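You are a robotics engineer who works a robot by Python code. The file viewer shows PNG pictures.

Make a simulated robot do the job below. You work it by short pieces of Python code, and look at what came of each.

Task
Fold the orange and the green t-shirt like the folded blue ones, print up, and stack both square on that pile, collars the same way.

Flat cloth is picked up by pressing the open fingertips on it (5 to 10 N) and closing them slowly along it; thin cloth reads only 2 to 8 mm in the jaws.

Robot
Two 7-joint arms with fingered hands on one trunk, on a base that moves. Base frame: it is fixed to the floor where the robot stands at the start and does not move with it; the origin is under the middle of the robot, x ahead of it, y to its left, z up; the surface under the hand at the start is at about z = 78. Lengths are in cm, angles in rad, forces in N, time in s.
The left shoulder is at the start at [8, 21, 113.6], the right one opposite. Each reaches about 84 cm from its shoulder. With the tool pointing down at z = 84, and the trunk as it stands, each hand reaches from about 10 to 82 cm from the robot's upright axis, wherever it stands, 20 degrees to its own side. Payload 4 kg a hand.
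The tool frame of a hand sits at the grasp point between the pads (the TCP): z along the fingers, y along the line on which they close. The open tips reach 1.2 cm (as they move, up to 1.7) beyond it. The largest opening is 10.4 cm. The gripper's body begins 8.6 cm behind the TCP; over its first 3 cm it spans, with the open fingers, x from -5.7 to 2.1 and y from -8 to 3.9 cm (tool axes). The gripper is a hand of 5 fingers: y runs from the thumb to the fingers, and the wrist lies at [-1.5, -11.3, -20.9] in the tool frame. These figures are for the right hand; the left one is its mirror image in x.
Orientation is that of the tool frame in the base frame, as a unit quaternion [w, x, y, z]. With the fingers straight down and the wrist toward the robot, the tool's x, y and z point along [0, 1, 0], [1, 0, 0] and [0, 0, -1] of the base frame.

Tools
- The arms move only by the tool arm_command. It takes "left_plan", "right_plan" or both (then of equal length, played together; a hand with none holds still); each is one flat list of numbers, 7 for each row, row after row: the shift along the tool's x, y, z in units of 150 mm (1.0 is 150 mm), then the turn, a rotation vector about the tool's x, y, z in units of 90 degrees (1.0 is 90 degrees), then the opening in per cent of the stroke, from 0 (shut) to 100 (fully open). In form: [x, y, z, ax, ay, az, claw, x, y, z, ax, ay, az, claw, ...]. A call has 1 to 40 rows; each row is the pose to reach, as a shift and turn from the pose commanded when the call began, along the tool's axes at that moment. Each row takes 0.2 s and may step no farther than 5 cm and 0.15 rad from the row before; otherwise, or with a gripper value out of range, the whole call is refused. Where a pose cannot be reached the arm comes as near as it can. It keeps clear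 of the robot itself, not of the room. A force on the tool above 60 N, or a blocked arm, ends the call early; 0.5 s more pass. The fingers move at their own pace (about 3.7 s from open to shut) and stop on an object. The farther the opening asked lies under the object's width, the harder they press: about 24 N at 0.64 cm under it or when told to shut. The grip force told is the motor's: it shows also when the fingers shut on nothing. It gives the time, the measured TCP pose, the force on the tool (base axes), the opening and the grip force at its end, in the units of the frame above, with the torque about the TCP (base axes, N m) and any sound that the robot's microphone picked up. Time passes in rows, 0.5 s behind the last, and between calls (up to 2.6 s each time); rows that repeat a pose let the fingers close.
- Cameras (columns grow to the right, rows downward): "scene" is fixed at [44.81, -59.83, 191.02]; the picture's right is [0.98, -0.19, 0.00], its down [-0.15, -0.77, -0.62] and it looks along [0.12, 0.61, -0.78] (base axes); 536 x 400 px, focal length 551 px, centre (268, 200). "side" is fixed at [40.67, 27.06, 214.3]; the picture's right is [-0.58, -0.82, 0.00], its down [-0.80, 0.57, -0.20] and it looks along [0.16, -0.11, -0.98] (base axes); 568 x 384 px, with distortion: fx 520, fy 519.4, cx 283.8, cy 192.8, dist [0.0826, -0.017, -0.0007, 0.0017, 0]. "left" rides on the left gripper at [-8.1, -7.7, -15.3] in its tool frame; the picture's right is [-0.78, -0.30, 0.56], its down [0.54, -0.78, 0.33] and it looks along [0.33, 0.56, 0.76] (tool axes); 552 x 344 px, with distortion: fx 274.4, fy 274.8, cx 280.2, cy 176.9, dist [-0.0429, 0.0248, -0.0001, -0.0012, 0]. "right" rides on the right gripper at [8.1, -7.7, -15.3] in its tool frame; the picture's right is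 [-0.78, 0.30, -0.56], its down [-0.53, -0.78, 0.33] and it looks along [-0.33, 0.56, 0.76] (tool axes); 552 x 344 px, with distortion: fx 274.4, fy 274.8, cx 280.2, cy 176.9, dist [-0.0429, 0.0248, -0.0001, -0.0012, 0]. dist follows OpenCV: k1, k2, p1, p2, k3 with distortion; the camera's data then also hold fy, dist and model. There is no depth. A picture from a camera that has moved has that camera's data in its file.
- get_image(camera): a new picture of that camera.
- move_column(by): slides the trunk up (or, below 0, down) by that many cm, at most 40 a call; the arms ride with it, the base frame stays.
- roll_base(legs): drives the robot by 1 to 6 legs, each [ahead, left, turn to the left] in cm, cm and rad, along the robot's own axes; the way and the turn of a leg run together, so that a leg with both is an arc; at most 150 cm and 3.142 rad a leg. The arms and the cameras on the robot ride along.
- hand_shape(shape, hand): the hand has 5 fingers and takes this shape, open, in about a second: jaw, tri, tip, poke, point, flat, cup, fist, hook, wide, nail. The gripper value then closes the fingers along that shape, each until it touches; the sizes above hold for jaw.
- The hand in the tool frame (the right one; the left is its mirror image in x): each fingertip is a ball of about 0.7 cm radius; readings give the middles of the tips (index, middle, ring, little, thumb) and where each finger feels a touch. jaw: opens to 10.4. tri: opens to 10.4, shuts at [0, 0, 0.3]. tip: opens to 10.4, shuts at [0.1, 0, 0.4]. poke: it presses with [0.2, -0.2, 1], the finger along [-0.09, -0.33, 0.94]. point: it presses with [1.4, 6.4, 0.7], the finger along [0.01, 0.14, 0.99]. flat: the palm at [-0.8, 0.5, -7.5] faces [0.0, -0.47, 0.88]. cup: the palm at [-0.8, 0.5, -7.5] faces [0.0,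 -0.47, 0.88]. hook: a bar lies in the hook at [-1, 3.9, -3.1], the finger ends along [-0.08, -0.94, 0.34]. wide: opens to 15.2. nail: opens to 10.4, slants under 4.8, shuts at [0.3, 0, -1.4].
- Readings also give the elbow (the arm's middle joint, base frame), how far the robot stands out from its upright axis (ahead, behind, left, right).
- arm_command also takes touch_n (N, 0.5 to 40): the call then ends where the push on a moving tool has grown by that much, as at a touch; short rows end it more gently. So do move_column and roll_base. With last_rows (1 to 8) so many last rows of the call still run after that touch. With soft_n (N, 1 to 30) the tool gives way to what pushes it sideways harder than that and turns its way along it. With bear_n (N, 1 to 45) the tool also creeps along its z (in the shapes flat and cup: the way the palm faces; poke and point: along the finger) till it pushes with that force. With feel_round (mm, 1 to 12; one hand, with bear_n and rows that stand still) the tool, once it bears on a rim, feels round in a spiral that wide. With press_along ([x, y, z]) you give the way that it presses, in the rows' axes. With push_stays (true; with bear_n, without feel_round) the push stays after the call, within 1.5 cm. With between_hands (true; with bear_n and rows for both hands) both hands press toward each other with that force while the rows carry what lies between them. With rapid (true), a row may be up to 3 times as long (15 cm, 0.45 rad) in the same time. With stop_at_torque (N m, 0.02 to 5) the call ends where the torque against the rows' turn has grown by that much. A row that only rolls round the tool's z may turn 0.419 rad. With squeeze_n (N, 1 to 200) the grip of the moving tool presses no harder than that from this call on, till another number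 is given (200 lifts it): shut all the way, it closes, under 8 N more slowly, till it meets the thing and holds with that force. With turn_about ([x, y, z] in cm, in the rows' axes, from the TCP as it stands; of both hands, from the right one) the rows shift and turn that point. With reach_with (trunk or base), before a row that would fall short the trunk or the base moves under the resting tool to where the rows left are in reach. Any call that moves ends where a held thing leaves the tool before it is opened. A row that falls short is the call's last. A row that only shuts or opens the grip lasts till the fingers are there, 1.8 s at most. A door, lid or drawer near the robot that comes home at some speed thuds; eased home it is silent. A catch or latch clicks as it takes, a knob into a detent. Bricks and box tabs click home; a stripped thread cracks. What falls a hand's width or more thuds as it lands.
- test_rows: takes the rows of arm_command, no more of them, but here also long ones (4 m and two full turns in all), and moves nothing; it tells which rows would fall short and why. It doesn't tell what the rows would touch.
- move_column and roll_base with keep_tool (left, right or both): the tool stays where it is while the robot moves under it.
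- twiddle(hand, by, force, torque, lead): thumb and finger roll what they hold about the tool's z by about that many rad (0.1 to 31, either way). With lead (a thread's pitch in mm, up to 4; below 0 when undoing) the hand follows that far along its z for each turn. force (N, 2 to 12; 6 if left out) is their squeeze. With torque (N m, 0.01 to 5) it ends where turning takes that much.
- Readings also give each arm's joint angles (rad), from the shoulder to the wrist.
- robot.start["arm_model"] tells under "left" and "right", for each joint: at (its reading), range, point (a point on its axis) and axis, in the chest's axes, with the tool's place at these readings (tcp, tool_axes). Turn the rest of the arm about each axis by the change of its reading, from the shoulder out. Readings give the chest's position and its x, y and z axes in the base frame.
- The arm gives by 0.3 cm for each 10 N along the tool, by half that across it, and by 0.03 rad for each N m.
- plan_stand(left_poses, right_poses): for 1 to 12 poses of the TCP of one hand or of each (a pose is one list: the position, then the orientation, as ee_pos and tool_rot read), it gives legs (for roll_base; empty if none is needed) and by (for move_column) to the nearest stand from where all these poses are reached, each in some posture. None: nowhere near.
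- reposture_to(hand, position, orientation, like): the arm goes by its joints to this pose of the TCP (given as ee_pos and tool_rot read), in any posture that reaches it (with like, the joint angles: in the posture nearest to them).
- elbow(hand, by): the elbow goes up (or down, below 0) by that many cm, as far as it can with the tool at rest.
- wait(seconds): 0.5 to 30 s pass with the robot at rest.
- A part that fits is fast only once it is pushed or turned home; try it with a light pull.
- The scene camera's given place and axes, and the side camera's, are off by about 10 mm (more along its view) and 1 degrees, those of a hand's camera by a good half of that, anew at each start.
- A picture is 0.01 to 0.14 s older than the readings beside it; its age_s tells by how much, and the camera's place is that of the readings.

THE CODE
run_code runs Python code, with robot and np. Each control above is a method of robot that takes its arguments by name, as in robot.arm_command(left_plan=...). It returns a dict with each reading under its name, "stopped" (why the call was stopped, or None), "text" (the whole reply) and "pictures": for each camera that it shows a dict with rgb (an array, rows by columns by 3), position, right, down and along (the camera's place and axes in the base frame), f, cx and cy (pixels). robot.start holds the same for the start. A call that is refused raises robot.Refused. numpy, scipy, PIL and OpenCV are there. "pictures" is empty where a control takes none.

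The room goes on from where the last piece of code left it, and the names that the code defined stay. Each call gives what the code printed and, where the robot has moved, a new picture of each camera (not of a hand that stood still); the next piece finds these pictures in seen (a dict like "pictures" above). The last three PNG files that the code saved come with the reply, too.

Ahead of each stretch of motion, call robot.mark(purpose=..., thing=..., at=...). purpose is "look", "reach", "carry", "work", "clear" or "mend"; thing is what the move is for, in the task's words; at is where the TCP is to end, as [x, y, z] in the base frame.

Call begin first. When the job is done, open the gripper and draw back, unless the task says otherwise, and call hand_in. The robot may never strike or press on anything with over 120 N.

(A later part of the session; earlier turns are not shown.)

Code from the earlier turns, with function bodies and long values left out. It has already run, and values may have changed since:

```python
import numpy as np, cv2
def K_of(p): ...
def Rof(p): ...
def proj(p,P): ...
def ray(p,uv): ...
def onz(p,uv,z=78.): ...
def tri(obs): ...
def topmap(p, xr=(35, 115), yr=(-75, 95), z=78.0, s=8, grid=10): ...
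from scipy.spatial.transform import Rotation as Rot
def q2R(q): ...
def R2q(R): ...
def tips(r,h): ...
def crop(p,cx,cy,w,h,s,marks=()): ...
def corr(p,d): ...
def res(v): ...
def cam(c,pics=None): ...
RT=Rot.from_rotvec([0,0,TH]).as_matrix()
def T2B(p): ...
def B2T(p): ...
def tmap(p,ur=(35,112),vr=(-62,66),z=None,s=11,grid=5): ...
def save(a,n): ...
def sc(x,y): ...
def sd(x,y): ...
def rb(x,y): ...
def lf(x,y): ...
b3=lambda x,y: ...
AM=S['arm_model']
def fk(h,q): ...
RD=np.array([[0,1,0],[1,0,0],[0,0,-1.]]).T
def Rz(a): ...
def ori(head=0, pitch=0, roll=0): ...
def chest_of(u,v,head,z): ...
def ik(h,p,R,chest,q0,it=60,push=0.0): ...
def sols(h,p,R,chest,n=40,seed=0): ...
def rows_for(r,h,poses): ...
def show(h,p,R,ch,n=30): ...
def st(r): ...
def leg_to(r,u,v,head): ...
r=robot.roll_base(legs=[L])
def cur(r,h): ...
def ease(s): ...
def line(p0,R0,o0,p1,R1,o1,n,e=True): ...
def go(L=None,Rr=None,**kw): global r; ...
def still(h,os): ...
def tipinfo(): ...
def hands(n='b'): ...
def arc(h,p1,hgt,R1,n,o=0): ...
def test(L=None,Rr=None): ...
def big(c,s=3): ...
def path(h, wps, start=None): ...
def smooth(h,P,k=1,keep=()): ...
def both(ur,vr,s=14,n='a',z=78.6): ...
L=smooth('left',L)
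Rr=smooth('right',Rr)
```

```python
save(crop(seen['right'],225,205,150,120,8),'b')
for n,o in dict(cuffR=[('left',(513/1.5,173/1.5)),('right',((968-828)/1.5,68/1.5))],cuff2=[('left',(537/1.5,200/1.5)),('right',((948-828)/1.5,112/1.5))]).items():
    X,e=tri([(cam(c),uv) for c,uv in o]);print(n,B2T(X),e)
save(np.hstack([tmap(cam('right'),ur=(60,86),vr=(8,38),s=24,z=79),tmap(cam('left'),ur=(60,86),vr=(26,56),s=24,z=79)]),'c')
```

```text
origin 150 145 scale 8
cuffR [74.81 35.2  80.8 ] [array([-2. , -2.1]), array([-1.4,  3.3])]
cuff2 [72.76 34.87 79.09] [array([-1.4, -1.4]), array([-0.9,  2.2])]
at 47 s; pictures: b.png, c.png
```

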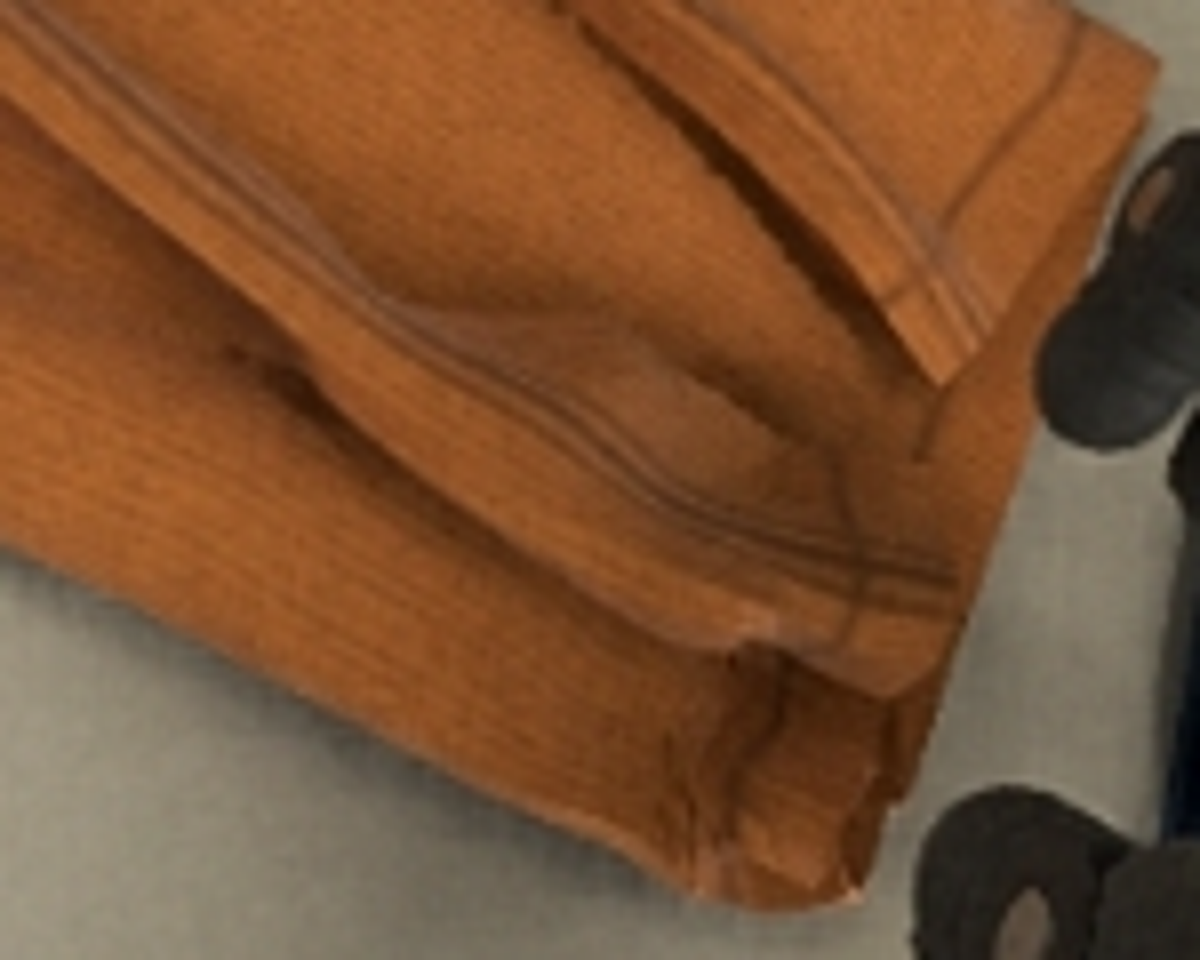

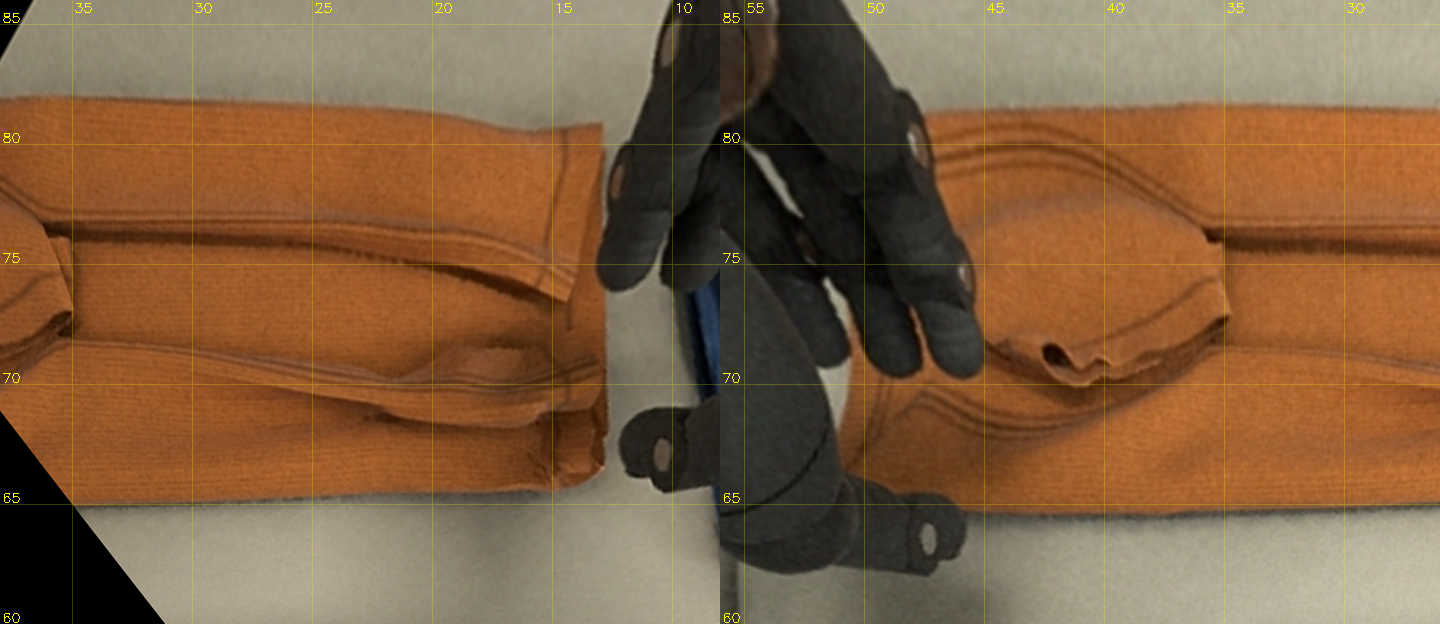

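```python
import math
def rz(a):c,s=math.cos(a),math.sin(a);return np.array([[c,-s,0],[s,c,0],[0,0,1.]])
def ry(a):c,s=math.cos(a),math.sin(a);return np.array([[c,0,s],[0,1,0],[-s,0,c]])
GEO={}
for h in('left','right'):
    p,R,pts,axs=fk(h,np.zeros(7)); GEO[h]=dict(S=np.array([7.8,21. if h=='left' else -21.,0]),Rt=R,w=R.T@(pts[5]-p),sg=1 if h=='left' else -1)
E0=np.array([-2.,0,-30]);F0=np.array([2.,0,-30])
Q4=np.linspace(.14,2.565,200);D4=np.array([np.linalg.norm(E0+ry(-q)@F0) for q in Q4])
def zyz(R,sgn):
    b=math.acos(max(-1,min(1,R[2,2])))*sgn; s=math.sin(b) or 1e-9
    return math.atan2(R[1,2]/s,R[0,2]/s),b,math.atan2(R[2,1]/s,-R[2,0]/s)
def aik(h,p,R,chest,phi):
    # phi: elbow swivel, 0 = down, + = outward. returns margin,q,points (table frame)
    g=GEO[h];cp,cR=chest;pt=cR.T@(p-cp);Rt=cR.T@R;W=pt+Rt@g['w'];d=W-g['S'];n=np.linalg.norm(d)
    if n>D4[0] or n<D4[-1]: return None
    q4=np.interp(-n,-D4,Q4);w=E0+ry(-q4)@F0;a=w/n;b=E0-a*(E0@a);b/=np.linalg.norm(b)
    A=d/n;B=np.array([0,0,-1.])+A*A[2];B/=np.linalg.norm(B);B=B*math.cos(phi)+g['sg']*np.cross(A,B)*math.sin(phi)
    R3=np.array([A,B,np.cross(A,B)]).T@np.array([a,b,np.cross(a,b)])
    Rw=(R3@ry(-q4)).T@Rt@g['Rt'].T;lim=np.array(AM[h]['range']);best=None
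    for s1 in(1,-1):
        a1,b1,c1=zyz(R3,s1);a2,b2,c2=zyz(Rw,1)
        q=np.array([g['sg']*a1,-b1,g['sg']*c1,q4,g['sg']*a2,-b2,g['sg']*c2]);m=np.min(np.minimum(q-lim[:,0],lim[:,1]-q))
        if best is None or m>best[0]:best=(m,q)
    P=np.array([g['S'],g['S']+R3@E0,W])@cR.T+cp
    return best[0],best[1],B2T(P)
def hand_sph(h,p,R):
    m=1 if h=='right' else -1
    L=[(0,0,0,1.5),(-2.5,1.2,-.5,1.3),(.9,2.8,-4,1.5),(-2,3,-4.5,1.5),(-4.3,2.5,-4.5,1.4),(0,-3,-4,1.4),(0,-4.5,-8,2.2),(-.8,0,-9,3),(-3,0,-9,3),(-1.5,-4,-12,4),(-1.5,-7.5,-16,4.6),(-1.5,-11.3,-20.9,6),(8.3,-8.3,-16.2,2.9),(4.5,-8.5,-17,1.5)]
    L=np.array(L,float);L[:,0]*=m
    return np.c_[B2T(L[:,:3]@R.T+p),L[:,3]]
def arm_sph(P):
    return np.array([[*(P[0]+(P[1]-P[0])*t),6.2] for t in(0,.25,.5,.75,1)]+[[*(P[1]+(P[2]-P[1])*t),4.8] for t in(.2,.4,.6,.8)])
def gap(A,B): return np.min(np.linalg.norm(A[:,None,:3]-B[None,:,:3],axis=2)-A[:,None,3]-B[None,:,3])
def trunk_sph(ch): return np.c_[B2T(np.array([[0,y,z] for y in(-7,7) for z in(5,-8)]+[[-8,0,-20],[-8,0,-32],[3,0,22]],float)@ch[1].T+ch[0]),[11,11,11,11,9,9,11]]
def room(A): return min(np.min(56.3-A[:,1]-A[:,3]),np.min(103-A[:,0]-A[:,3]))
def evalpair(keys,stance,phiL,phiR,verbose=False):
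    ch=chest_of(*stance);sc=9;TS=trunk_sph(ch)
    for kl,kr in keys:
        o={}
        for h,k,ph in(('left',kl,phiL),('right',kr,phiR)):
            s=aik(h,T2B(k[0]),k[1],ch,np.radians(ph))
            if s is None:return -9
            o[h]=(s,hand_sph(h,T2B(k[0]),k[1]),arm_sph(s[2]))
        (sl,hl,al),(sr,hr,ar)=o['left'],o['right']
        g=min(gap(hl,ar),gap(hr,al),gap(al,ar));rm=min(room(al),room(ar),room(hl[9:]));tb=min(np.min(a[:,2]-a[:,3]) for a in(al,ar))-82;tk=min(gap(al[3:],TS),gap(ar[3:],TS))
        sc=min(sc,sl[0]*15,sr[0]*15,g,rm,tb,tk)
        if verbose:print('mL%.2f mR%.2f arms%.1f hands%.1f room%.1f table%.1f trunk%.1f'%(sl[0],sr[0],g,gap(hl,hr),rm,tb,tk),sl[1],sl[2][1].round(0),sr[1],sr[2][1].round(0))
    return sc
chn=chest_of(22.06,14.17,.3,123.6)
for h in('left','right'):
    best=min((np.linalg.norm(s[1]-r[h+'_joint angles']),ph,s[1]) for ph in range(-40,41,2) for s in[aik(h,*cur(r,h),chn,np.radians(ph))]);print(best,r[h+'_joint angles'])
def search(keys,bounds,n=2500,seed=0):
    rg=np.random.default_rng(seed);B=np.array(bounds,float);X=B[:,0]+rg.random((n//2,len(B)))*(B[:,1]-B[:,0])
    f=lambda x:evalpair(keys,x[:4],x[4],x[5]);S_=sorted([(f(x),tuple(x)) for x in X],reverse=True)[:4]
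    for i in range(n//2):
        j=i%4;x=np.clip(np.array(S_[j][1])+rg.normal(size=len(B))*(B[:,1]-B[:,0])*.06,B[:,0],B[:,1]);s=f(x)
        if s>S_[j][0]:S_[j]=(s,tuple(x))
    return sorted(S_,reverse=True)
for hl,hr in[(50,112),(35,100),(20,90)]:
    keys=[(([68,v,z],ori(hl)),([78.5,v,z],ori(hr))) for v,z in[(14.5,79.3),(5,88),(22,93),(40,82)]]
    s=search(keys,[(15,32),(-15,16),(-10,50),(110,145),(-60,90),(-30,130)],1200);print(hl,hr,[(round(a,1),np.round(b)) for a,b in s[:2]]);evalpair(keys,s[0][1][:4],*s[0][1][4:],True)
```

```text
(np.float64(0.4606661019775865), 0, array([ 0.35,  0.  ,  0.  ,  2.08,  0.21, -1.47, -0.31])) [0.028, -0.007, 0.33, 2.087, 0.213, -1.466, -0.314]
(np.float64(0.03734114532101053), 10, array([-0.3 ,  0.33, -0.51,  1.75, -0.3 , -1.58,  0.76])) [-0.328, 0.326, -0.489, 1.754, -0.316, -1.581, 0.759]
50 112 [(np.float64(5.9), array([ 28.,   1.,  46., 123.,  88., 109.])), (np.float64(5.8), array([ 26.,   1.,  45., 125.,  76.,  96.]))]
mL0.62 mR0.41 arms8.3 hands-0.8 room15.7 table15.6 trunk9.6 [-0.53  1.15 -1.8   1.08  0.64 -1.38  1.97] [ 44.  30. 111.] [ 1.11  1.34 -2.16  1.35  2.25 -0.64 -1.39] [ 76. -19. 117.]
mL0.41 mR0.40 arms6.3 hands-0.8 room16.7 table23.4 trunk7.4 [-0.77  1.31 -1.69  1.06  0.79 -1.6   1.99] [ 47.  24. 115.] [ 1.46  1.54 -2.06  1.61  2.25 -0.83 -1.42] [ 71. -28. 123.]
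mL0.45 mR0.54 arms8.2 hands-0.8 room11.8 table27.9 trunk14.4 [-0.24  1.39 -1.68  1.41  0.77 -1.56  1.79] [ 42.  38. 118.] [ 0.97  1.62 -1.96  1.45  2.26 -0.76 -1.04] [ 78. -15. 125.]
mL0.77 mR0.41 arms7.8 hands-0.8 room5.9 table18.0 trunk16.4 [ 0.11  1.19 -1.8   1.18  0.6  -1.1   1.51] [ 34.  44. 112.] [ 0.28  1.32 -1.99  0.59  2.45 -0.78 -1.23] [ 74.   5. 116.]
35 100 [(np.float64(6.4), array([ 25.,   2.,  43., 125.,  60., 101.])), (np.float64(6.1), array([ 32.,  -7.,  49., 126.,  35., 103.]))]
mL0.73 mR0.50 arms8.6 hands0.3 room18.5 table14.4 trunk8.7 [-0.46  0.88 -1.4   1.03  0.23 -1.28  1.54] [ 37.  31. 105.] [ 1.09  1.23 -2.06  1.25  2.08 -0.62 -1.2 ] [ 71. -20. 116.]
mL0.48 mR0.43 arms7.5 hands0.3 room19.4 table20.8 trunk6.4 [-0.72  1.04 -1.28  1.04  0.33 -1.53  1.58] [ 42.  25. 109.] [ 1.44  1.41 -1.99  1.52  2.08 -0.81 -1.23] [ 66. -29. 121.]
mL0.48 mR0.66 arms8.8 hands0.3 room12.3 table21.2 trunk12.6 [-0.19  1.05 -1.33  1.39  0.39 -1.53  1.32] [ 37.  38. 109.] [ 0.95  1.5  -1.88  1.39  2.03 -0.74 -0.81] [ 74. -16. 123.]
mL0.99 mR0.46 arms8.3 hands0.3 room7.9 table16.7 trunk14.3 [ 0.16  0.91 -1.4   1.12  0.37 -1.02  1.  ] [ 29.  42. 106.] [ 0.21  1.24 -1.86  0.49  2.28 -0.72 -1.08] [ 70.   4. 115.]
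20 90 [(np.float64(7.3), array([ 31.,  -2.,  38., 127.,  34.,  92.])), (np.float64(7.2), array([ 25.,   3.,  38., 124.,  48., 101.]))]
mL0.84 mR0.51 arms11.0 hands1.7 room19.1 table11.7 trunk9.5 [ 0.05  0.46 -1.37  1.41 -0.1  -1.17  1.08] [ 33.  30. 100.] [ 0.97  1.1  -2.06  1.39  1.46 -0.45 -0.5 ] [ 75. -23. 114.]
mL0.49 mR0.50 arms9.9 hands1.7 room20.0 table13.4 trunk7.5 [-0.4   0.6  -1.11  1.5  -0.06 -1.52  1.19] [ 39.  26. 102.] [ 1.37  1.26 -2.01  1.74  1.56 -0.64 -0.64] [ 71. -33. 119.]
mL0.53 mR0.74 arms11.3 hands1.7 room16.8 table13.5 trunk11.3 [ 0.2   0.6  -1.19  1.75  0.13 -1.48  0.77] [ 33.  33. 102.] [ 0.78  1.36 -1.82  1.53  1.46 -0.67 -0.15] [ 79. -19. 121.]
mL1.05 mR0.49 arms10.5 hands1.7 room12.3 table12.6 trunk11.9 [ 0.57  0.54 -1.15  1.35  0.34 -0.95  0.25] [ 27.  34. 101.] [ 0.    1.16 -1.72  0.53  1.86 -0.56 -0.59] [ 73.   2. 115.]
at 47 s; pictures: none, as the robot has not moved
```

```python
for hl,hr in[(-90,-20),(-70,0),(-55,15)]:
    keys=[(([78.5,v,z],ori(hl)),([68,v,z],ori(hr))) for v,z in[(15,79.3),(2,90),(20,93),(37,82)]]
    s=search(keys,[(15,34),(-15,16),(-60,10),(110,145),(-30,170),(-60,100)],1200);print('E2',hl,hr,[(round(a,1),np.round(b)) for a,b in s[:2]]);evalpair(keys,s[0][1][:4],*s[0][1][4:],True)
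for hl,hr in[(-110,-45),(-90,-20),(-70,0)]:
    keys=[(([78.5,v,z],ori(hl)),([68,v,z],ori(hr))) for v,z in[(22,79.3),(28,102)]]
    s=search(keys,[(15,34),(-15,16),(-60,10),(110,145),(-30,170),(-60,100)],1200);print('carry',hl,hr,[(round(a,1),np.round(b)) for a,b in s[:2]]);evalpair(keys,s[0][1][:4],*s[0][1][4:],True)
```

```text
E2 -90 -20 [(np.float64(2.0), array([ 28.,  12.,  10., 134., 101.,  39.])), (np.float64(1.9), array([ 26.,  11.,  10., 129., 108.,  12.]))]
mL0.23 mR0.57 arms7.3 hands1.7 room14.1 table14.7 trunk10.7 [-0.19  1.   -1.85  0.26  2.49 -0.9  -1.75] [ 58.  36. 118.] [ 0.37  0.44 -1.68  1.32 -0.18 -1.44  1.85] [ 52. -11. 107.]
mL0.48 mR0.38 arms7.9 hands1.7 room15.8 table20.6 trunk12.6 [-0.32  1.22 -1.87  0.51  2.34 -0.81 -1.29] [ 60.  32. 124.] [ 1.32  0.56 -2.19  1.93 -0.2  -1.53  1.49] [ 45. -23. 109.]
mL0.59 mR0.17 arms6.9 hands1.7 room2.5 table20.4 trunk10.8 [ 0.23  1.31 -1.92  0.93  2.27 -0.89 -1.39] [ 58.  48. 127.] [ 0.06  0.6  -1.36  1.57 -0.05 -1.84  1.73] [ 56.  -7. 109.]
mL0.28 mR0.31 arms4.6 hands1.7 room2.0 table18.3 trunk3.2 [ 0.29  1.06 -1.86  0.32  2.37 -1.18 -2.01] [ 55.  48. 119.] [-0.89  0.89 -0.77  0.35 -0.03 -1.31  1.91] [ 51.  12. 114.]
E2 -70 0 [(np.float64(2.2), array([ 27.,   2.,  10., 121., 113.,  73.])), (np.float64(2.2), array([ 23.,  16.,   1., 136.,  37.,  44.]))]
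mL0.43 mR0.49 arms8.1 hands1.7 room9.3 table14.4 trunk14.1 [ 0.37  1.38 -2.14  1.07  2.42 -0.59 -1.23] [ 56.  41. 117.] [ 0.01  0.99 -1.76  1.48  0.37 -1.52  1.85] [ 64. -15. 105.]
mL0.53 mR0.30 arms8.6 hands1.7 room15.3 table20.7 trunk13.9 [ 0.14  1.61 -2.03  1.2   2.2  -0.59 -0.67] [ 59.  35. 123.] [ 0.53  1.13 -1.78  2.06  0.44 -1.7   1.69] [ 63. -29. 109.]
mL0.44 mR0.23 arms6.6 hands1.7 room4.8 table23.1 trunk14.1 [ 0.57  1.67 -2.    1.27  2.42 -0.8  -1.11] [ 52.  45. 125.] [-0.16  1.23 -1.48  1.51  0.59 -1.77  1.73] [ 66. -10. 111.]
mL0.31 mR0.23 arms4.4 hands1.7 room2.2 table17.6 trunk4.3 [ 0.68  1.39 -2.07  0.76  2.55 -1.05 -1.69] [ 49.  47. 117.] [-0.93  1.22 -1.32  0.26  0.56 -1.23  1.58] [ 53.   7. 111.]
E2 -55 15 [(np.float64(3.2), array([ 34.,  15.,  10., 145.,  17.,  33.])), (np.float64(3.2), array([ 31.,  14.,  10., 142.,  25.,  18.]))]
mL0.32 mR0.23 arms7.4 hands-0.3 room12.9 table16.7 trunk6.5 [-0.4   0.53 -0.37  0.35  1.1  -0.44 -1.27] [ 51.  35. 118.] [ 1.12  0.3  -2.34  1.12 -0.58 -0.73  1.58] [ 50. -13. 117.]
mL0.65 mR0.57 arms7.5 hands-0.3 room12.9 table25.7 trunk5.1 [-0.61  0.58 -0.42  0.68  0.5  -0.62 -0.4 ] [ 52.  32. 119.] [-0.81 -0.59  0.35  1.71 -0.18 -0.58  0.61] [ 34. -19. 121.]
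mL1.08 mR0.39 arms3.5 hands-0.3 room9.0 table27.6 trunk7.9 [ 0.14  0.33 -0.74  1.18  0.66 -0.93 -0.78] [ 45.  41. 116.] [ 0.9   0.41 -2.17  1.6  -0.3  -1.17  1.36] [ 54. -14. 118.]
mL0.59 mR0.46 arms4.0 hands-0.3 room3.2 table18.9 trunk3.8 [ 0.31  0.43 -0.47  0.62  1.01 -0.88 -1.6 ] [ 47.  43. 117.] [-0.82  0.55 -0.78  0.49 -0.35 -0.85  1.67] [ 54.   7. 119.]
carry -110 -45 [(np.float64(2.1), array([ 21.,  13.,  -9., 126., 119.,  76.])), (np.float64(2.0), array([ 24.,   9.,  -1., 127., 122.,  96.]))]
mL0.20 mR0.47 arms4.9 hands-0.2 room11.5 table15.6 trunk6.6 [ 0.31  1.2  -2.14  0.36  2.67 -1.24 -2.03] [ 59.  39. 116.] [-0.72  1.05 -1.46  0.5   0.6  -1.44  2.06] [ 48.   3. 111.]
mL0.20 mR0.15 arms2.2 hands-0.2 room2.1 table33.6 trunk8.3 [ 0.65  1.72 -2.06  0.88  2.66 -1.4  -1.78] [ 57.  48. 132.] [-0.75  1.43 -1.35  0.65  0.72 -1.85  1.93] [ 51.   6. 122.]
carry -90 -20 [(np.float64(3.9), array([ 30.,   1.,  10., 131., 115.,  98.])), (np.float64(3.6), array([ 26.,   2.,  -1., 130., 113.,  82.]))]
mL0.26 mR0.65 arms7.2 hands1.7 room12.1 table16.8 trunk7.4 [ 0.35  1.13 -2.15  0.59  2.6  -0.98 -1.94] [ 57.  38. 119.] [-0.66  1.06 -1.92  0.68  0.87 -1.32  2.25] [ 61.  -0. 117.]
mL0.30 mR0.31 arms3.9 hands1.7 room4.0 table37.4 trunk10.3 [ 0.66  1.64 -2.03  1.08  2.56 -1.18 -1.66] [ 53.  46. 134.] [-0.64  1.49 -1.76  0.92  1.07 -1.7   2.1 ] [ 64.   2. 129.]
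carry -70 0 [(np.float64(4.3), array([ 32.,  -4.,  10., 134., 108.,  73.])), (np.float64(3.8), array([ 26.,   0., -10., 126., 116.,  55.]))]
mL0.37 mR0.45 arms7.6 hands1.7 room12.5 table16.4 trunk4.7 [ 0.6   1.05 -2.12  0.74  2.49 -0.75 -1.78] [ 54.  38. 120.] [-0.81  0.88 -1.47  0.48  0.4  -1.13  1.92] [ 58.  -6. 115.]
mL0.49 mR0.41 arms4.3 hands1.7 room5.0 table36.5 trunk7.7 [ 0.91  1.55 -1.97  1.24  2.38 -0.97 -1.42] [ 49.  45. 134.] [-0.71  1.25 -1.4   0.85  0.58 -1.6   1.75] [ 63.  -3. 125.]
at 47 s; pictures: none, as the robot has not moved
```

```python
def tcp_for(h,contact,R,c=(0.6,1.1,0.4)):
    c=np.array(c,float)*([1,1,1] if h=='right' else [-1,1,1])
    return T2B(np.array(contact)+[0,0,.7])-R@c
def turn_path(c0,c1,a,b,ang,n,hl,hr,rl,rr,z=78.05):
    L=[];Rr=[];corners=[]
    for i in range(n+1):
        s=i/n;s=.4*s+.6*ease(s);Q=Rz(ang*s)[:2,:2];c=np.array([c0[0]+(c1[0]-c0[0])*s,c0[1]+(c1[1]-c0[1])*s**3])
        Rl=ori(hl[0]+(hl[1]-hl[0])*s,-10,rl[0]+(rl[1]-rl[0])*s);Rq=ori(hr[0]+(hr[1]-hr[0])*s,-10,rr[0]+(rr[1]-rr[0])*s)
        L.append((tcp_for('left',[*(c+Q@a),z],Rl),Rl,8));Rr.append((tcp_for('right',[*(c+Q@b),z],Rq),Rq,8))
        corners.append([c+Q@np.array(k) for k in[(-7.6,-20),(7.6,-20),(8,17.2),(4,19.5),(-6,19.5)]])
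    return L,Rr,np.array(corners)
L,Rr,cor=turn_path((73.1,33),(66.5,30),np.array([0.2,15.3]),np.array([0.2,-9]),99.5,24,(-25,30),(-20,65),(28,12),(-12,-12))
print(cor[::3].round(1).reshape(-1,10))
keys=[((B2T(L[i][0]),L[i][1]),(B2T(Rr[i][0]),Rr[i][1])) for i in range(0,25,6)]
for pl,pr in[(0,10),(10,35)]: print(evalpair(keys,(22.06,14.17,.3,123.6),pl,pr,True))
print('hand to wall',min(room(hand_sph('left',p,R)) for p,R,_ in L))
def pair(c,head,half,toe,z,pitch=0):
    l=Rz(head)[:2,1]*half
    Rp=RT@Rz(head)@Rot.from_rotvec([0,-np.radians(pitch),0]).as_matrix()
    return (np.r_[np.array(c)+l,z],Rp@Rz(-toe)@RD),(np.r_[np.array(c)-l,z],Rp@Rz(toe)@RD)
keys=[pair((84.5,33),9.5,5.5,30,79.3),pair((67,30),9.5,5.5,30,95),pair((51,27),9.5,5.5,30,82,15),pair((82,2),9.5,5.5,30,102),pair((64,-1),9.5,5.5,30,84)]
for pl,pr in[(0,10),(10,35)]: print(evalpair(keys,(22.06,14.17,.3,123.6),pl,pr,True))
```

```text
[[65.5 13.  80.7 13.  81.1 50.2 77.1 52.5 67.1 52.5]
 [67.7 12.2 82.8 14.2 78.3 51.1 74.  52.9 64.1 51.5]
 [71.3 11.6 85.6 16.6 73.7 51.9 69.2 52.7 59.7 49.4]
 [75.7 12.  88.3 20.5 67.9 51.6 63.3 51.3 55.  45.7]
 [80.2 13.9 90.  25.5 61.8 49.8 57.5 48.3 51.  40.6]
 [83.8 17.  90.1 30.8 56.4 46.5 52.6 43.8 48.5 34.7]
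 [86.2 20.5 88.8 35.5 52.2 42.2 49.2 38.7 47.5 28.8]
 [87.2 23.7 86.7 38.9 49.5 38.  47.4 34.  47.7 24. ]
 [87.5 25.8 85.  40.8 48.2 35.1 46.6 30.7 48.3 20.9]]
mL0.92 mR0.51 arms6.4 hands2.7 room5.7 table5.6 trunk4.8 [ 0.28  0.2  -0.    1.52  0.03 -1.08 -0.93] [34. 36. 94.] [-0.7   0.84 -0.22  0.67 -0.35 -1.49  1.14] [ 46.   7. 102.]
mL0.85 mR0.64 arms9.4 hands4.3 room7.3 table5.4 trunk4.0 [ 0.27  0.03  0.    1.72 -0.06 -1.14 -0.7 ] [29. 35. 94.] [-0.66  0.8  -0.22  0.73 -0.33 -1.36  0.85] [ 46.   5. 101.]
mL0.60 mR0.69 arms8.9 hands5.8 room12.0 table6.8 trunk1.8 [ 0.08 -0.25  0.    1.96 -0.27 -1.22 -0.16] [21. 34. 95.] [-0.62  0.8  -0.22  0.73 -0.2  -1.16  0.38] [ 47.   5. 101.]
mL0.52 mR0.65 arms4.8 hands6.4 room10.0 table7.8 trunk4.6 [-0.42 -0.34 -0.    2.04 -0.48 -1.49  0.64] [19. 40. 96.] [-0.6   0.83 -0.22  0.69  0.02 -1.02 -0.14] [ 47.   5. 102.]
mL0.27 mR0.65 arms1.4 hands6.7 room9.2 table6.6 trunk5.8 [-0.74 -0.22  0.    1.96 -0.51 -1.74  1.08] [23. 41. 95.] [-0.59  0.83 -0.22  0.68  0.19 -1.   -0.49] [ 47.   5. 102.]
1.3858121395786211
mL0.93 mR0.49 arms7.1 hands2.7 room5.7 table5.9 trunk7.5 [ 0.8   0.24 -0.63  1.52  0.1  -1.08 -0.8 ] [33. 40. 94.] [-0.54  0.91 -0.73  0.67  0.06 -1.51  1.28] [ 50.   4. 104.]
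mL0.30 mR0.62 arms10.4 hands4.3 room7.3 table5.6 trunk5.8 [-1.57 -0.14  1.72  1.72 -0.01 -1.15 -0.55] [28. 39. 94.] [-0.48  0.88 -0.75  0.73  0.05 -1.39  1.01] [ 50.   2. 103.]
mL0.60 mR0.69 arms10.0 hands5.8 room11.2 table7.0 trunk4.2 [-0.47 -0.28  0.44  1.96 -0.22 -1.26 -0.01] [20. 39. 95.] [-0.44  0.88 -0.75  0.73  0.14 -1.16  0.55] [ 51.   1. 103.]
mL0.45 mR0.65 arms7.6 hands6.4 room5.9 table8.1 trunk7.1 [-0.85 -0.37  0.31  2.04 -0.4  -1.55  0.77] [21. 44. 96.] [-0.43  0.9  -0.74  0.69  0.34 -0.99  0.03] [ 51.   1. 104.]
mL0.21 mR0.65 arms4.1 hands6.7 room6.0 table6.8 trunk8.0 [-1.34 -0.26  0.49  1.96 -0.39 -1.8   1.22] [27. 44. 95.] [-0.42  0.9  -0.74  0.68  0.51 -0.95 -0.33] [ 51.   1. 104.]
3.0943735953703855
hand to wall 4.752803606649043
mL0.94 mR0.21 arms8.1 hands-0.9 room6.5 table9.1 trunk8.5 [ 0.19  0.58 -0.    1.02  0.37 -1.06 -0.64] [44. 38. 97.] [-0.47  1.05 -0.19  0.24  0.33 -0.65 -0.26] [ 52.   4. 107.]
mL0.27 mR0.48 arms7.2 hands-0.9 room9.5 table6.0 trunk6.5 [ 0.2   0.27 -0.    2.04  0.34 -1.74 -0.41] [36. 36. 94.] [-0.42  0.59 -0.31  1.61  0.14 -1.52  0.09] [44. -1. 98.]
mL0.29 mR0.15 arms8.4 hands-0.9 room13.4 table6.8 trunk-3.5 [ 0.32 -0.86  0.    2.17  0.74 -0.66 -1.17] [  7.  28. 106.] [-1.72 -0.25  0.48  1.89 -0.51 -1.02  0.69] [ 30. -16.  95.]
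mL0.48 mR0.35 arms6.9 hands-0.9 room14.9 table15.7 trunk7.4 [-0.5   0.95 -0.    1.22 -0.08 -1.53  0.12] [ 50.  24. 104.] [ 0.25  0.92 -0.22  1.3   0.6  -1.65 -0.53] [ 52. -13. 104.]
mL0.72 mR0.58 arms6.2 hands-0.9 room14.9 table5.7 trunk3.5 [-0.84  0.28 -0.    1.59 -0.29 -1.29  0.47] [34. 31. 94.] [ 1.29  0.16 -1.1   1.81  0.62 -1.43 -0.79] [ 29. -11.  94.]
-3.5156717045522496
mL0.98 mR0.21 arms8.6 hands-0.9 room6.5 table9.4 trunk9.7 [ 0.34  0.59 -0.28  1.02  0.48 -1.03 -0.55] [44. 41. 98.] [-0.42  1.07 -0.65  0.24  0.7  -0.63 -0.19] [ 54.   3. 108.]
mL0.32 mR0.57 arms8.1 hands-0.9 room9.1 table6.3 trunk8.5 [ 0.71  0.31 -0.57  2.04  0.45 -1.68 -0.27] [35. 41. 95.] [-0.01  0.77 -0.94  1.61  0.41 -1.44  0.4 ] [ 50.  -8. 101.]
mL0.29 mR0.35 arms9.3 hands-0.9 room13.4 table9.6 trunk-0.7 [ 0.12 -0.86  0.05  2.17  0.65 -0.56 -0.96] [  6.  32. 106.] [ 0.67  0.5  -2.21  1.89 -0.41 -1.18  1.04] [ 41. -18.  98.]
mL0.48 mR0.54 arms8.5 hands-0.9 room14.9 table16.6 trunk9.0 [-0.38  0.96 -0.21  1.22  0.06 -1.53  0.22] [ 52.  27. 105.] [ 0.53  1.04 -0.73  1.3   0.95 -1.47 -0.34] [ 51. -20. 107.]
mL0.69 mR0.35 arms8.3 hands-0.9 room14.9 table6.3 trunk5.6 [-0.42  0.31 -0.52  1.59 -0.2  -1.32  0.59] [37. 33. 95.] [ 1.52  0.5  -1.59  1.81  0.82 -1.2  -0.52] [ 29. -21.  97.]
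-0.6695612685130357
at 47 s; pictures: none, as the robot has not moved
```

```python
def cur(r,h):
    p=np.array(r[h+'_ee_pos'],float);f=r[h+'_wrist_force'][2]
    if f>3.2:p[2]-=0.055*f
    return p,q2R(r[h+'_tool_rot'])
def rows_for(r,h,poses):
    p0,R0=cur(r,h);out=[]
    for p,R,o in poses:
        out+=list(R0.T@(np.array(p)-p0)/15)+list(Rot.from_matrix(R0.T@R).as_rotvec()/(np.pi/2))+[float(o)]
    return [float(x) for x in out]
TL,TR,cor=turn_path((73.1,33),(66.5,30),np.array([0.2,15.3]),np.array([0.2,-9]),99.5,28,(-25,22),(-20,65),(28,10),(-12,-12),z=77.85)
def approach(h,tgt,o0,up=4,n1=8,n2=5,o=None):
    p,R,o1=tgt;hi=p+[0,0,up]
    P=line(*cur(r,h),o0,hi,R,o1,n1,e=False)+[(p+np.array([0,0,up])*(1-k/n2)**1.6,R,o1) for k in range(1,n2+1)]
    return smooth(h,P)
L=approach('left',TL[0],28);Rr=approach('right',TR[0],28)
if test(L,Rr):
    robot.mark(purpose='reach',thing='orange t-shirt',at=list(TL[0][0]))
    go(L,Rr);st(r);tipinfo()
    for h in('left','right'):print(B2T(tips(r,h)))
```

```text
every row is in reach
stopped: None t 49.9
left [72.67 49.05 79.62] head/pitch/roll [-25.2  -9.8  28.3] open 0.94 grip 0.1 F [1.3 0.1 2.3] elbow [34. 35. 94.] q [ 0.07  0.2   0.26  1.53  0.02 -1.08 -0.99]
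right [72.29 23.97 79.44] head/pitch/roll [-20.  -10.1 -11.9] open 0.55 grip 0.0 F [-2.3 -2.1  7.2] elbow [ 48.   5. 102.] q [-0.65  0.85 -0.39  0.67 -0.22 -1.51  1.19]
base [22.06 14.17] 0.3 chest z 123.62
left tips [[-0.62, 1.05, 0.34], [1.12, 1.06, 0.4], [2.74, 1.2, -0.03], [4.33, 1.42, -1.22], [0.04, -1.2, 0.25]] {'left_touch': [[-0.92, 1.04, 1.07], None, None, None, None]}
right tips [[0.54, 0.7, 0.32], [-1.07, 1.09, 0.38], [-2.73, 1.16, 0.09], [-4.32, 1.41, -1.26], [0.03, -1.14, 0.3]] {}
[[73.35 48.31 78.86]
 [74.14 49.66 79.62]
 [74.97 50.62 80.72]
 [75.8  51.16 82.46]
 [71.64 49.71 79.63]]
[[73.03 24.19 78.9 ]
 [72.89 22.55 79.1 ]
 [72.52 21.02 79.7 ]
 [72.59 19.63 81.28]
 [71.18 24.34 79.34]]
at 50 s; pictures: scene, right, left, side
```

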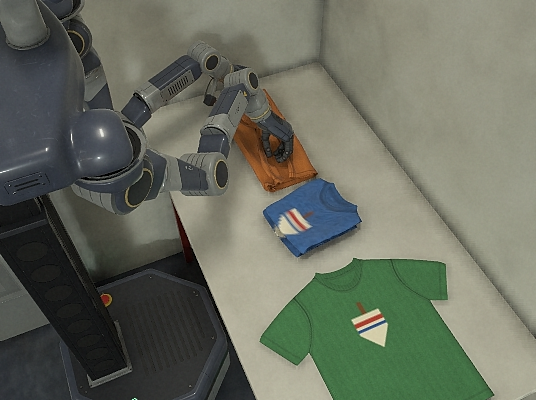

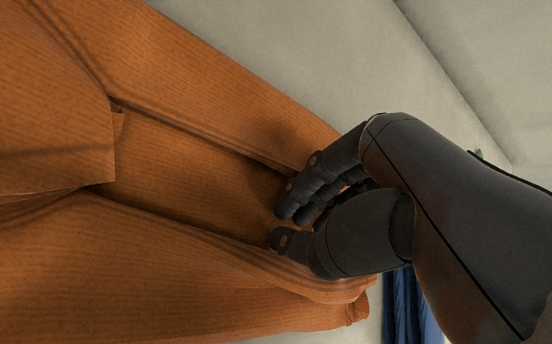

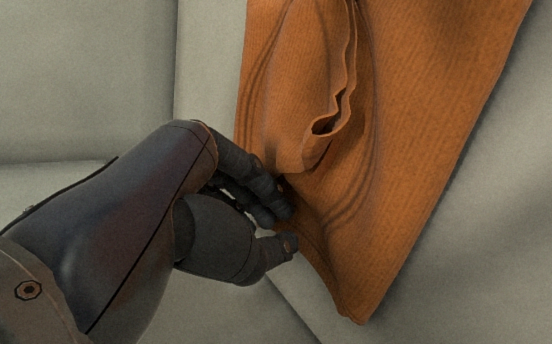

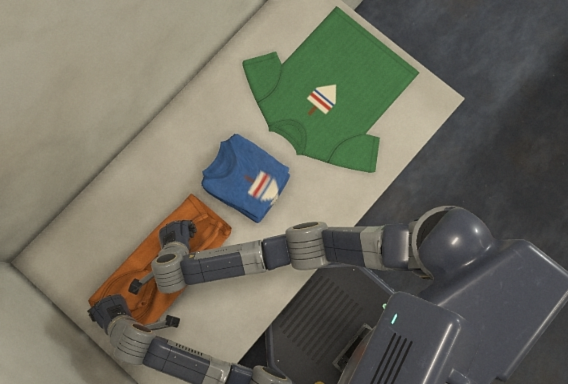

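```python
robot.mark(purpose='work',thing='orange t-shirt',at=list(TL[-1][0]))
go(TL[1:11],TR[1:11]);st(r);tipinfo()
```

```text
stopped: None t 52.4
left [62.45 46.56 79.62] head/pitch/roll [-9.7 -9.6 22.2] open 0.91 grip 0.0 F [1.3 2.7 8.7] elbow [25. 34. 94.] q [ 0.01 -0.1   0.23  1.84 -0.07 -1.16 -0.56]
right [74.97 24.65 79.63] head/pitch/roll [  6.9  -9.8 -12.3] open 0.94 grip 0.1 F [-1.7 -2.5  5.6] elbow [ 48.   3. 102.] q [-0.56  0.81 -0.45  0.76 -0.15 -1.3   0.74]
base [22.06 14.17] 0.3 chest z 123.61
left tips [[-0.53, 0.98, 0.44], [1.12, 1.06, 0.4], [2.74, 1.2, -0.03], [4.33, 1.42, -1.22], [0.04, -1.2, 0.25]] {'left_touch': [[-0.95, 1.07, 1.18], None, None, None, None]}
right tips [[0.58, 1.21, 0.38], [-1.07, 1.09, 0.38], [-2.73, 1.16, 0.09], [-4.32, 1.41, -1.26], [-0.04, -1.18, 0.27]] {}
at 52 s; pictures: scene, right, left, side
```

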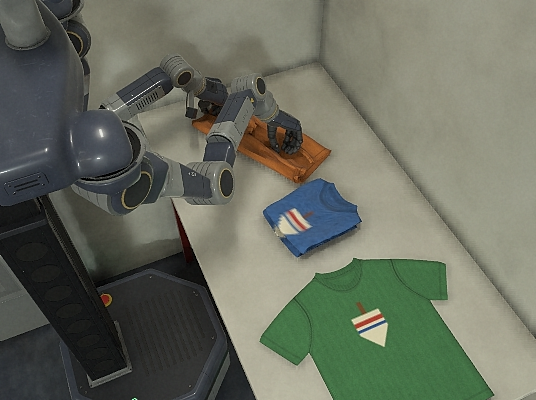

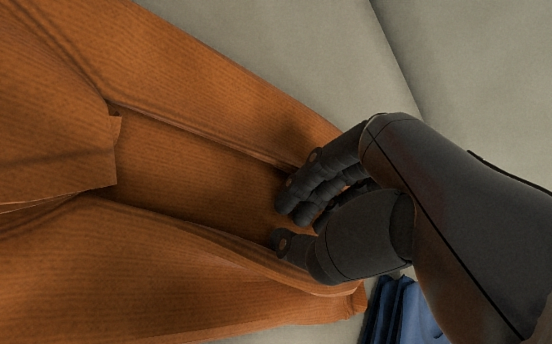

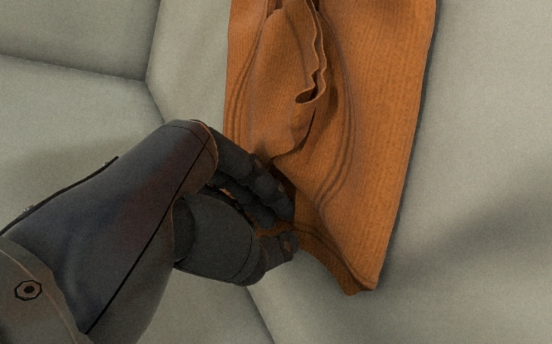

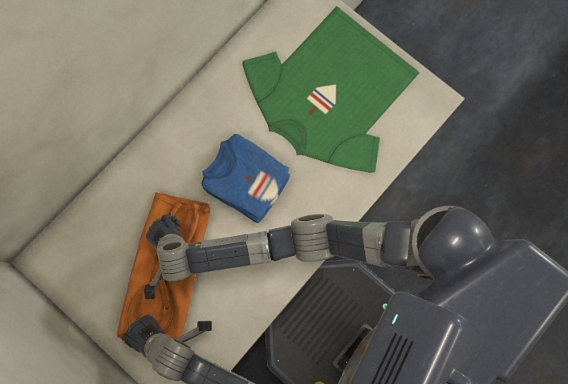

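```python
up=lambda P,d:[(p+np.array([0,0,d]),R,o) for p,R,o in P]
L=up(TL[11:],0.08);Rr=TR[11:]
if test(L,Rr): go(L,Rr);st(r);tipinfo()
```

```text
every row is in reach
stopped: None t 56.4
left [50.02 27.81 79.53] head/pitch/roll [ 21.9 -10.6  10.1] open 0.98 grip 0.1 F [-1.3  1.   4.4] elbow [18. 37. 96.] q [-0.11 -0.35 -0.46  2.03 -0.61 -1.52  0.8 ]
right [75.48 30.64 79.63] head/pitch/roll [ 64.9  -9.9 -11.8] open 0.89 grip 0.0 F [ 0.1 -2.2  5.7] elbow [ 50.   3. 103.] q [-0.49  0.86 -0.51  0.7   0.36 -0.98 -0.4 ]
base [22.06 14.17] 0.3 chest z 123.6
left tips [[-0.58, 1.08, 0.38], [1.12, 1.06, 0.4], [2.74, 1.2, -0.03], [4.33, 1.42, -1.22], [0.04, -1.2, 0.25]] {}
right tips [[0.61, 1.12, 0.42], [-1.07, 1.09, 0.38], [-2.73, 1.16, 0.09], [-4.32, 1.41, -1.26], [-0.04, -1.18, 0.27]] {}
at 56 s; pictures: scene, right, left, side
```

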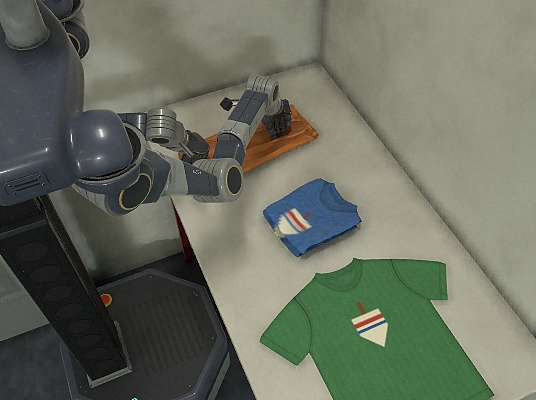

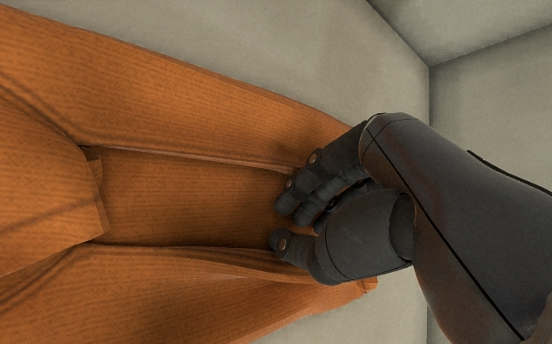

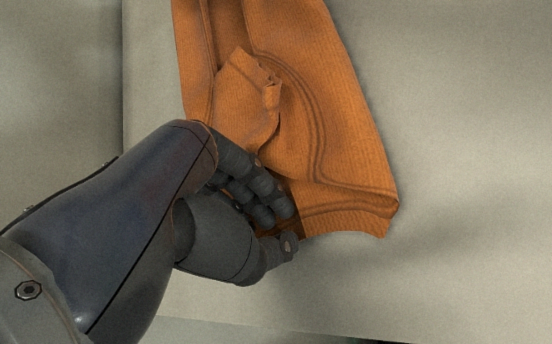

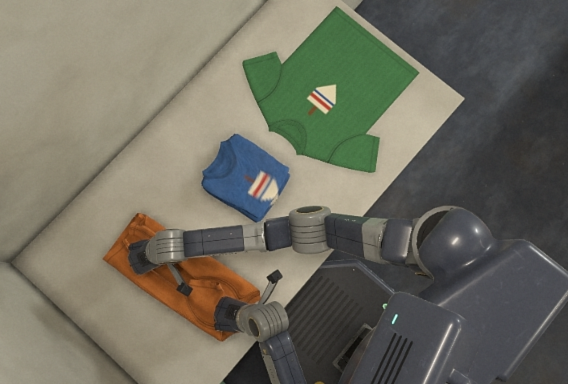

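```python
both((42,92),(5,50),16);save(np.hstack([big('left',1.5),big('right',1.5)]),'c')
```

```text
at 56 s; pictures: a.png, c.png
```

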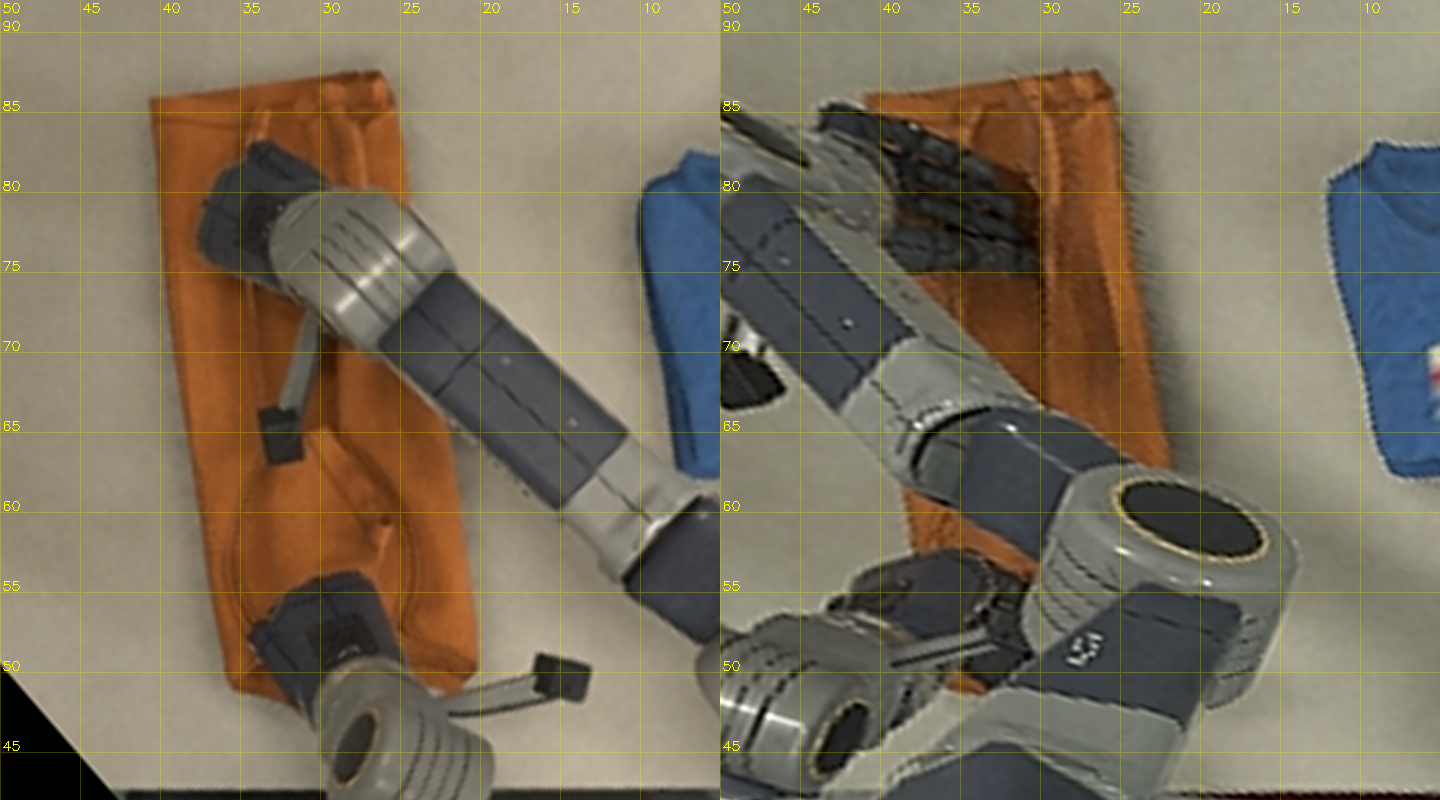

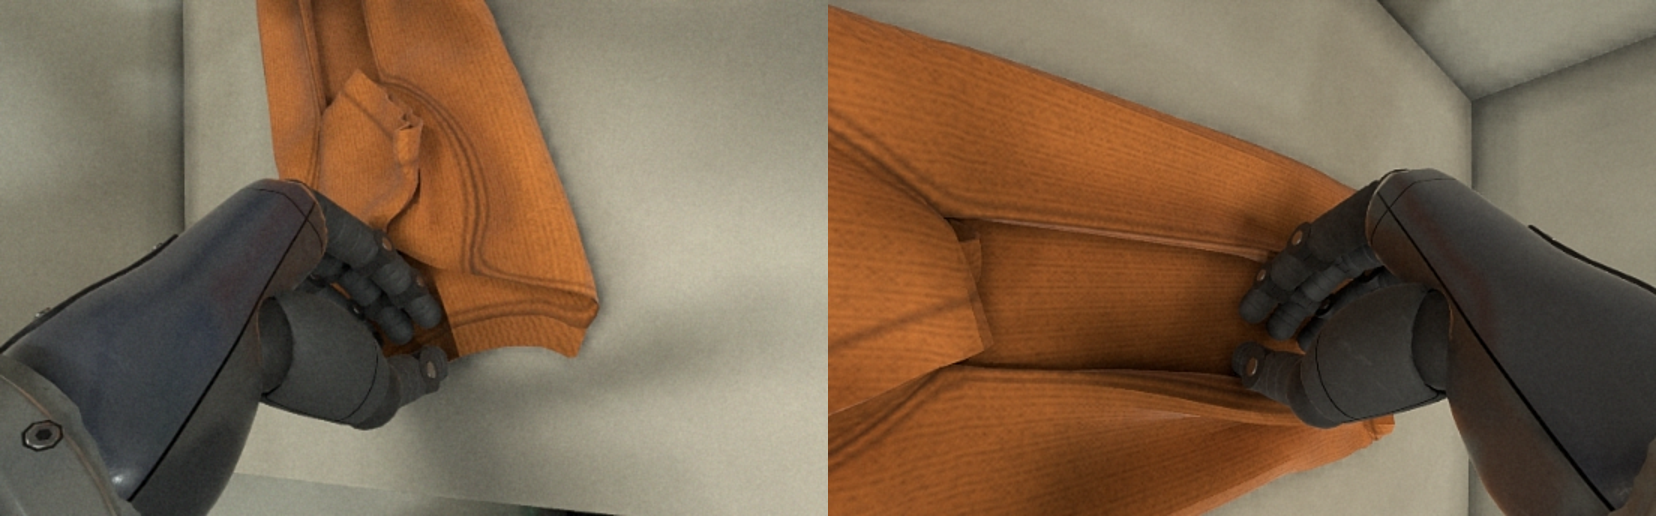

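```python
def pairp(c,head,half,z,pitch=0,toe=28,roll=6,o=0):
    l=Rz(head)[:2,1]*half
    Rp=RT@Rz(head)@Rot.from_rotvec([0,-np.radians(pitch),0]).as_matrix()
    Rx=lambda a:Rot.from_rotvec([np.radians(a),0,0]).as_matrix()
    return (T2B(np.r_[np.array(c)+l,z]),Rp@Rz(-toe)@Rx(-roll)@RD,o),(T2B(np.r_[np.array(c)-l,z]),Rp@Rz(toe)@Rx(roll)@RD,o)
def W(k,n,dz=0): return (B2T(k[0])+[0,0,dz],k[1],k[2],n)
HD=7.4;ax=Rz(HD)[:2,0];hem=np.array([86.7,33.2])
GL,GR=pairp(hem-1.5*ax,HD,5.15,79.6,-2,o=32)
pl,Rl=cur(r,'left');pr,Rq=cur(r,'right')
L=smooth('left',path('left',[(B2T(pl)+[0,0.5,5],Rl,8,3),([62,36,88],ori(0,-5,3),20,5),W(GL,8,5.5)]),2)
Rr=smooth('right',path('right',[(B2T(pr)+[0,0,5],Rq,8,3),([80,26.5,86],ori(45,-5,0),20,5),W(GR,8,5.5)]),2)
print([round(gap(hand_sph('left',*a[:2]),hand_sph('right',*b[:2])),1) for a,b in zip(L,Rr)])
if test(L+[GL],Rr+[GR]):
    robot.mark(purpose='reach',thing='orange t-shirt',at=list(GL[0]))
    go(L,Rr);st(r)
```

```text
[np.float64(7.0), np.float64(6.9), np.float64(6.3), np.float64(5.8), np.float64(5.3), np.float64(5.2), np.float64(5.5), np.float64(5.9), np.float64(5.9), np.float64(5.4), np.float64(3.9), np.float64(2.5), np.float64(1.3), np.float64(0.5), np.float64(0.3), np.float64(0.7)]
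every row is in reach
stopped: None t 61.9
left [84.53 38.14 85.23] head/pitch/roll [-20.4  -1.9  -6.9] open 3.36 grip 0.0 F [-1.5 -0.5  1.8] elbow [47. 39. 99.] q [ 0.22  0.69 -0.    1.05  0.43 -1.28 -0.56]
right [85.87 27.86 84.99] head/pitch/roll [35.5 -2.1  7.1] open 3.41 grip 0.0 F [ 0.2 -1.3  0.7] elbow [ 54.   3. 107.] q [-0.41  1.06 -0.28  0.42  0.44 -0.87 -0.13]
base [22.06 14.17] 0.3 chest z 123.59
at 62 s; pictures: scene, right, left, side
```

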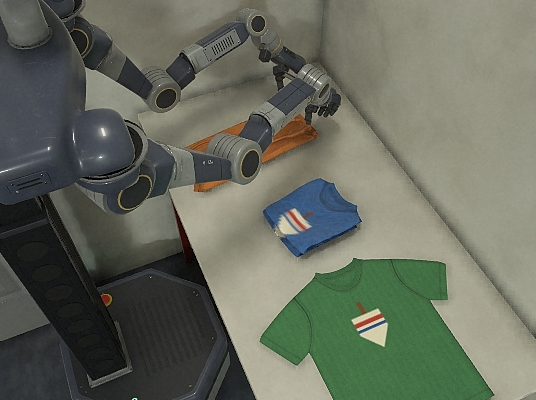

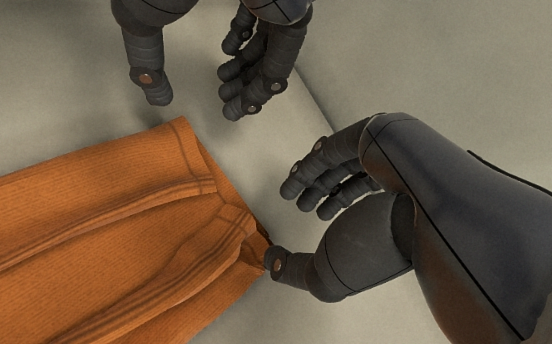

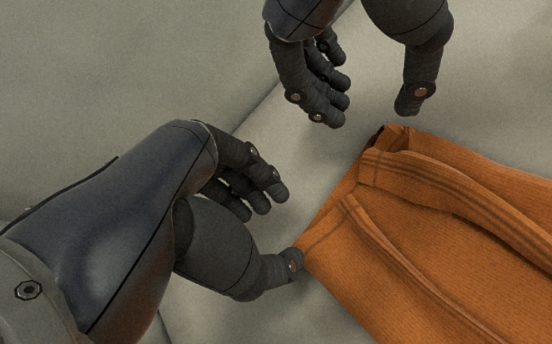

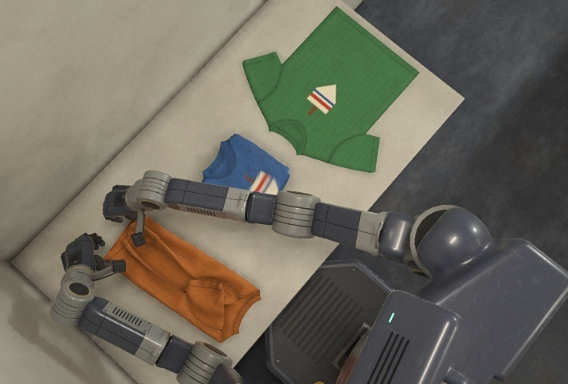

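```python
both((42,92),(5,50),16)
def over(c,ur,vr,s,z,pts=()):
    a=tmap(cam(c),ur=ur,vr=vr,s=s,z=z)
    for p in pts: cv2.circle(a,(int((vr[1]-p[1])*s),int((ur[1]-p[0])*s)),int(.7*s),(0,255,255),1)
    return a
def tips_at(h,k): return B2T(k[0]+np.array(r[h+'_fingertips'])[[0,1,2,4]]@k[1].T)
pts=list(tips_at('left',GL))+list(tips_at('right',GR));print(np.array(pts))
save(np.hstack([over('left',(72,94),(20,46),28,78.6,pts),over('right',(72,94),(20,46),28,78.6,pts)]),'c')
```

```text
[[86.58 36.74 79.23]
 [87.15 38.26 79.  ]
 [87.82 39.71 79.28]
 [82.39 39.   79.34]
 [87.44 29.85 79.15]
 [88.43 28.38 79.  ]
 [89.42 27.03 79.19]
 [83.74 26.53 79.41]]
at 62 s; pictures: a.png, c.png
```

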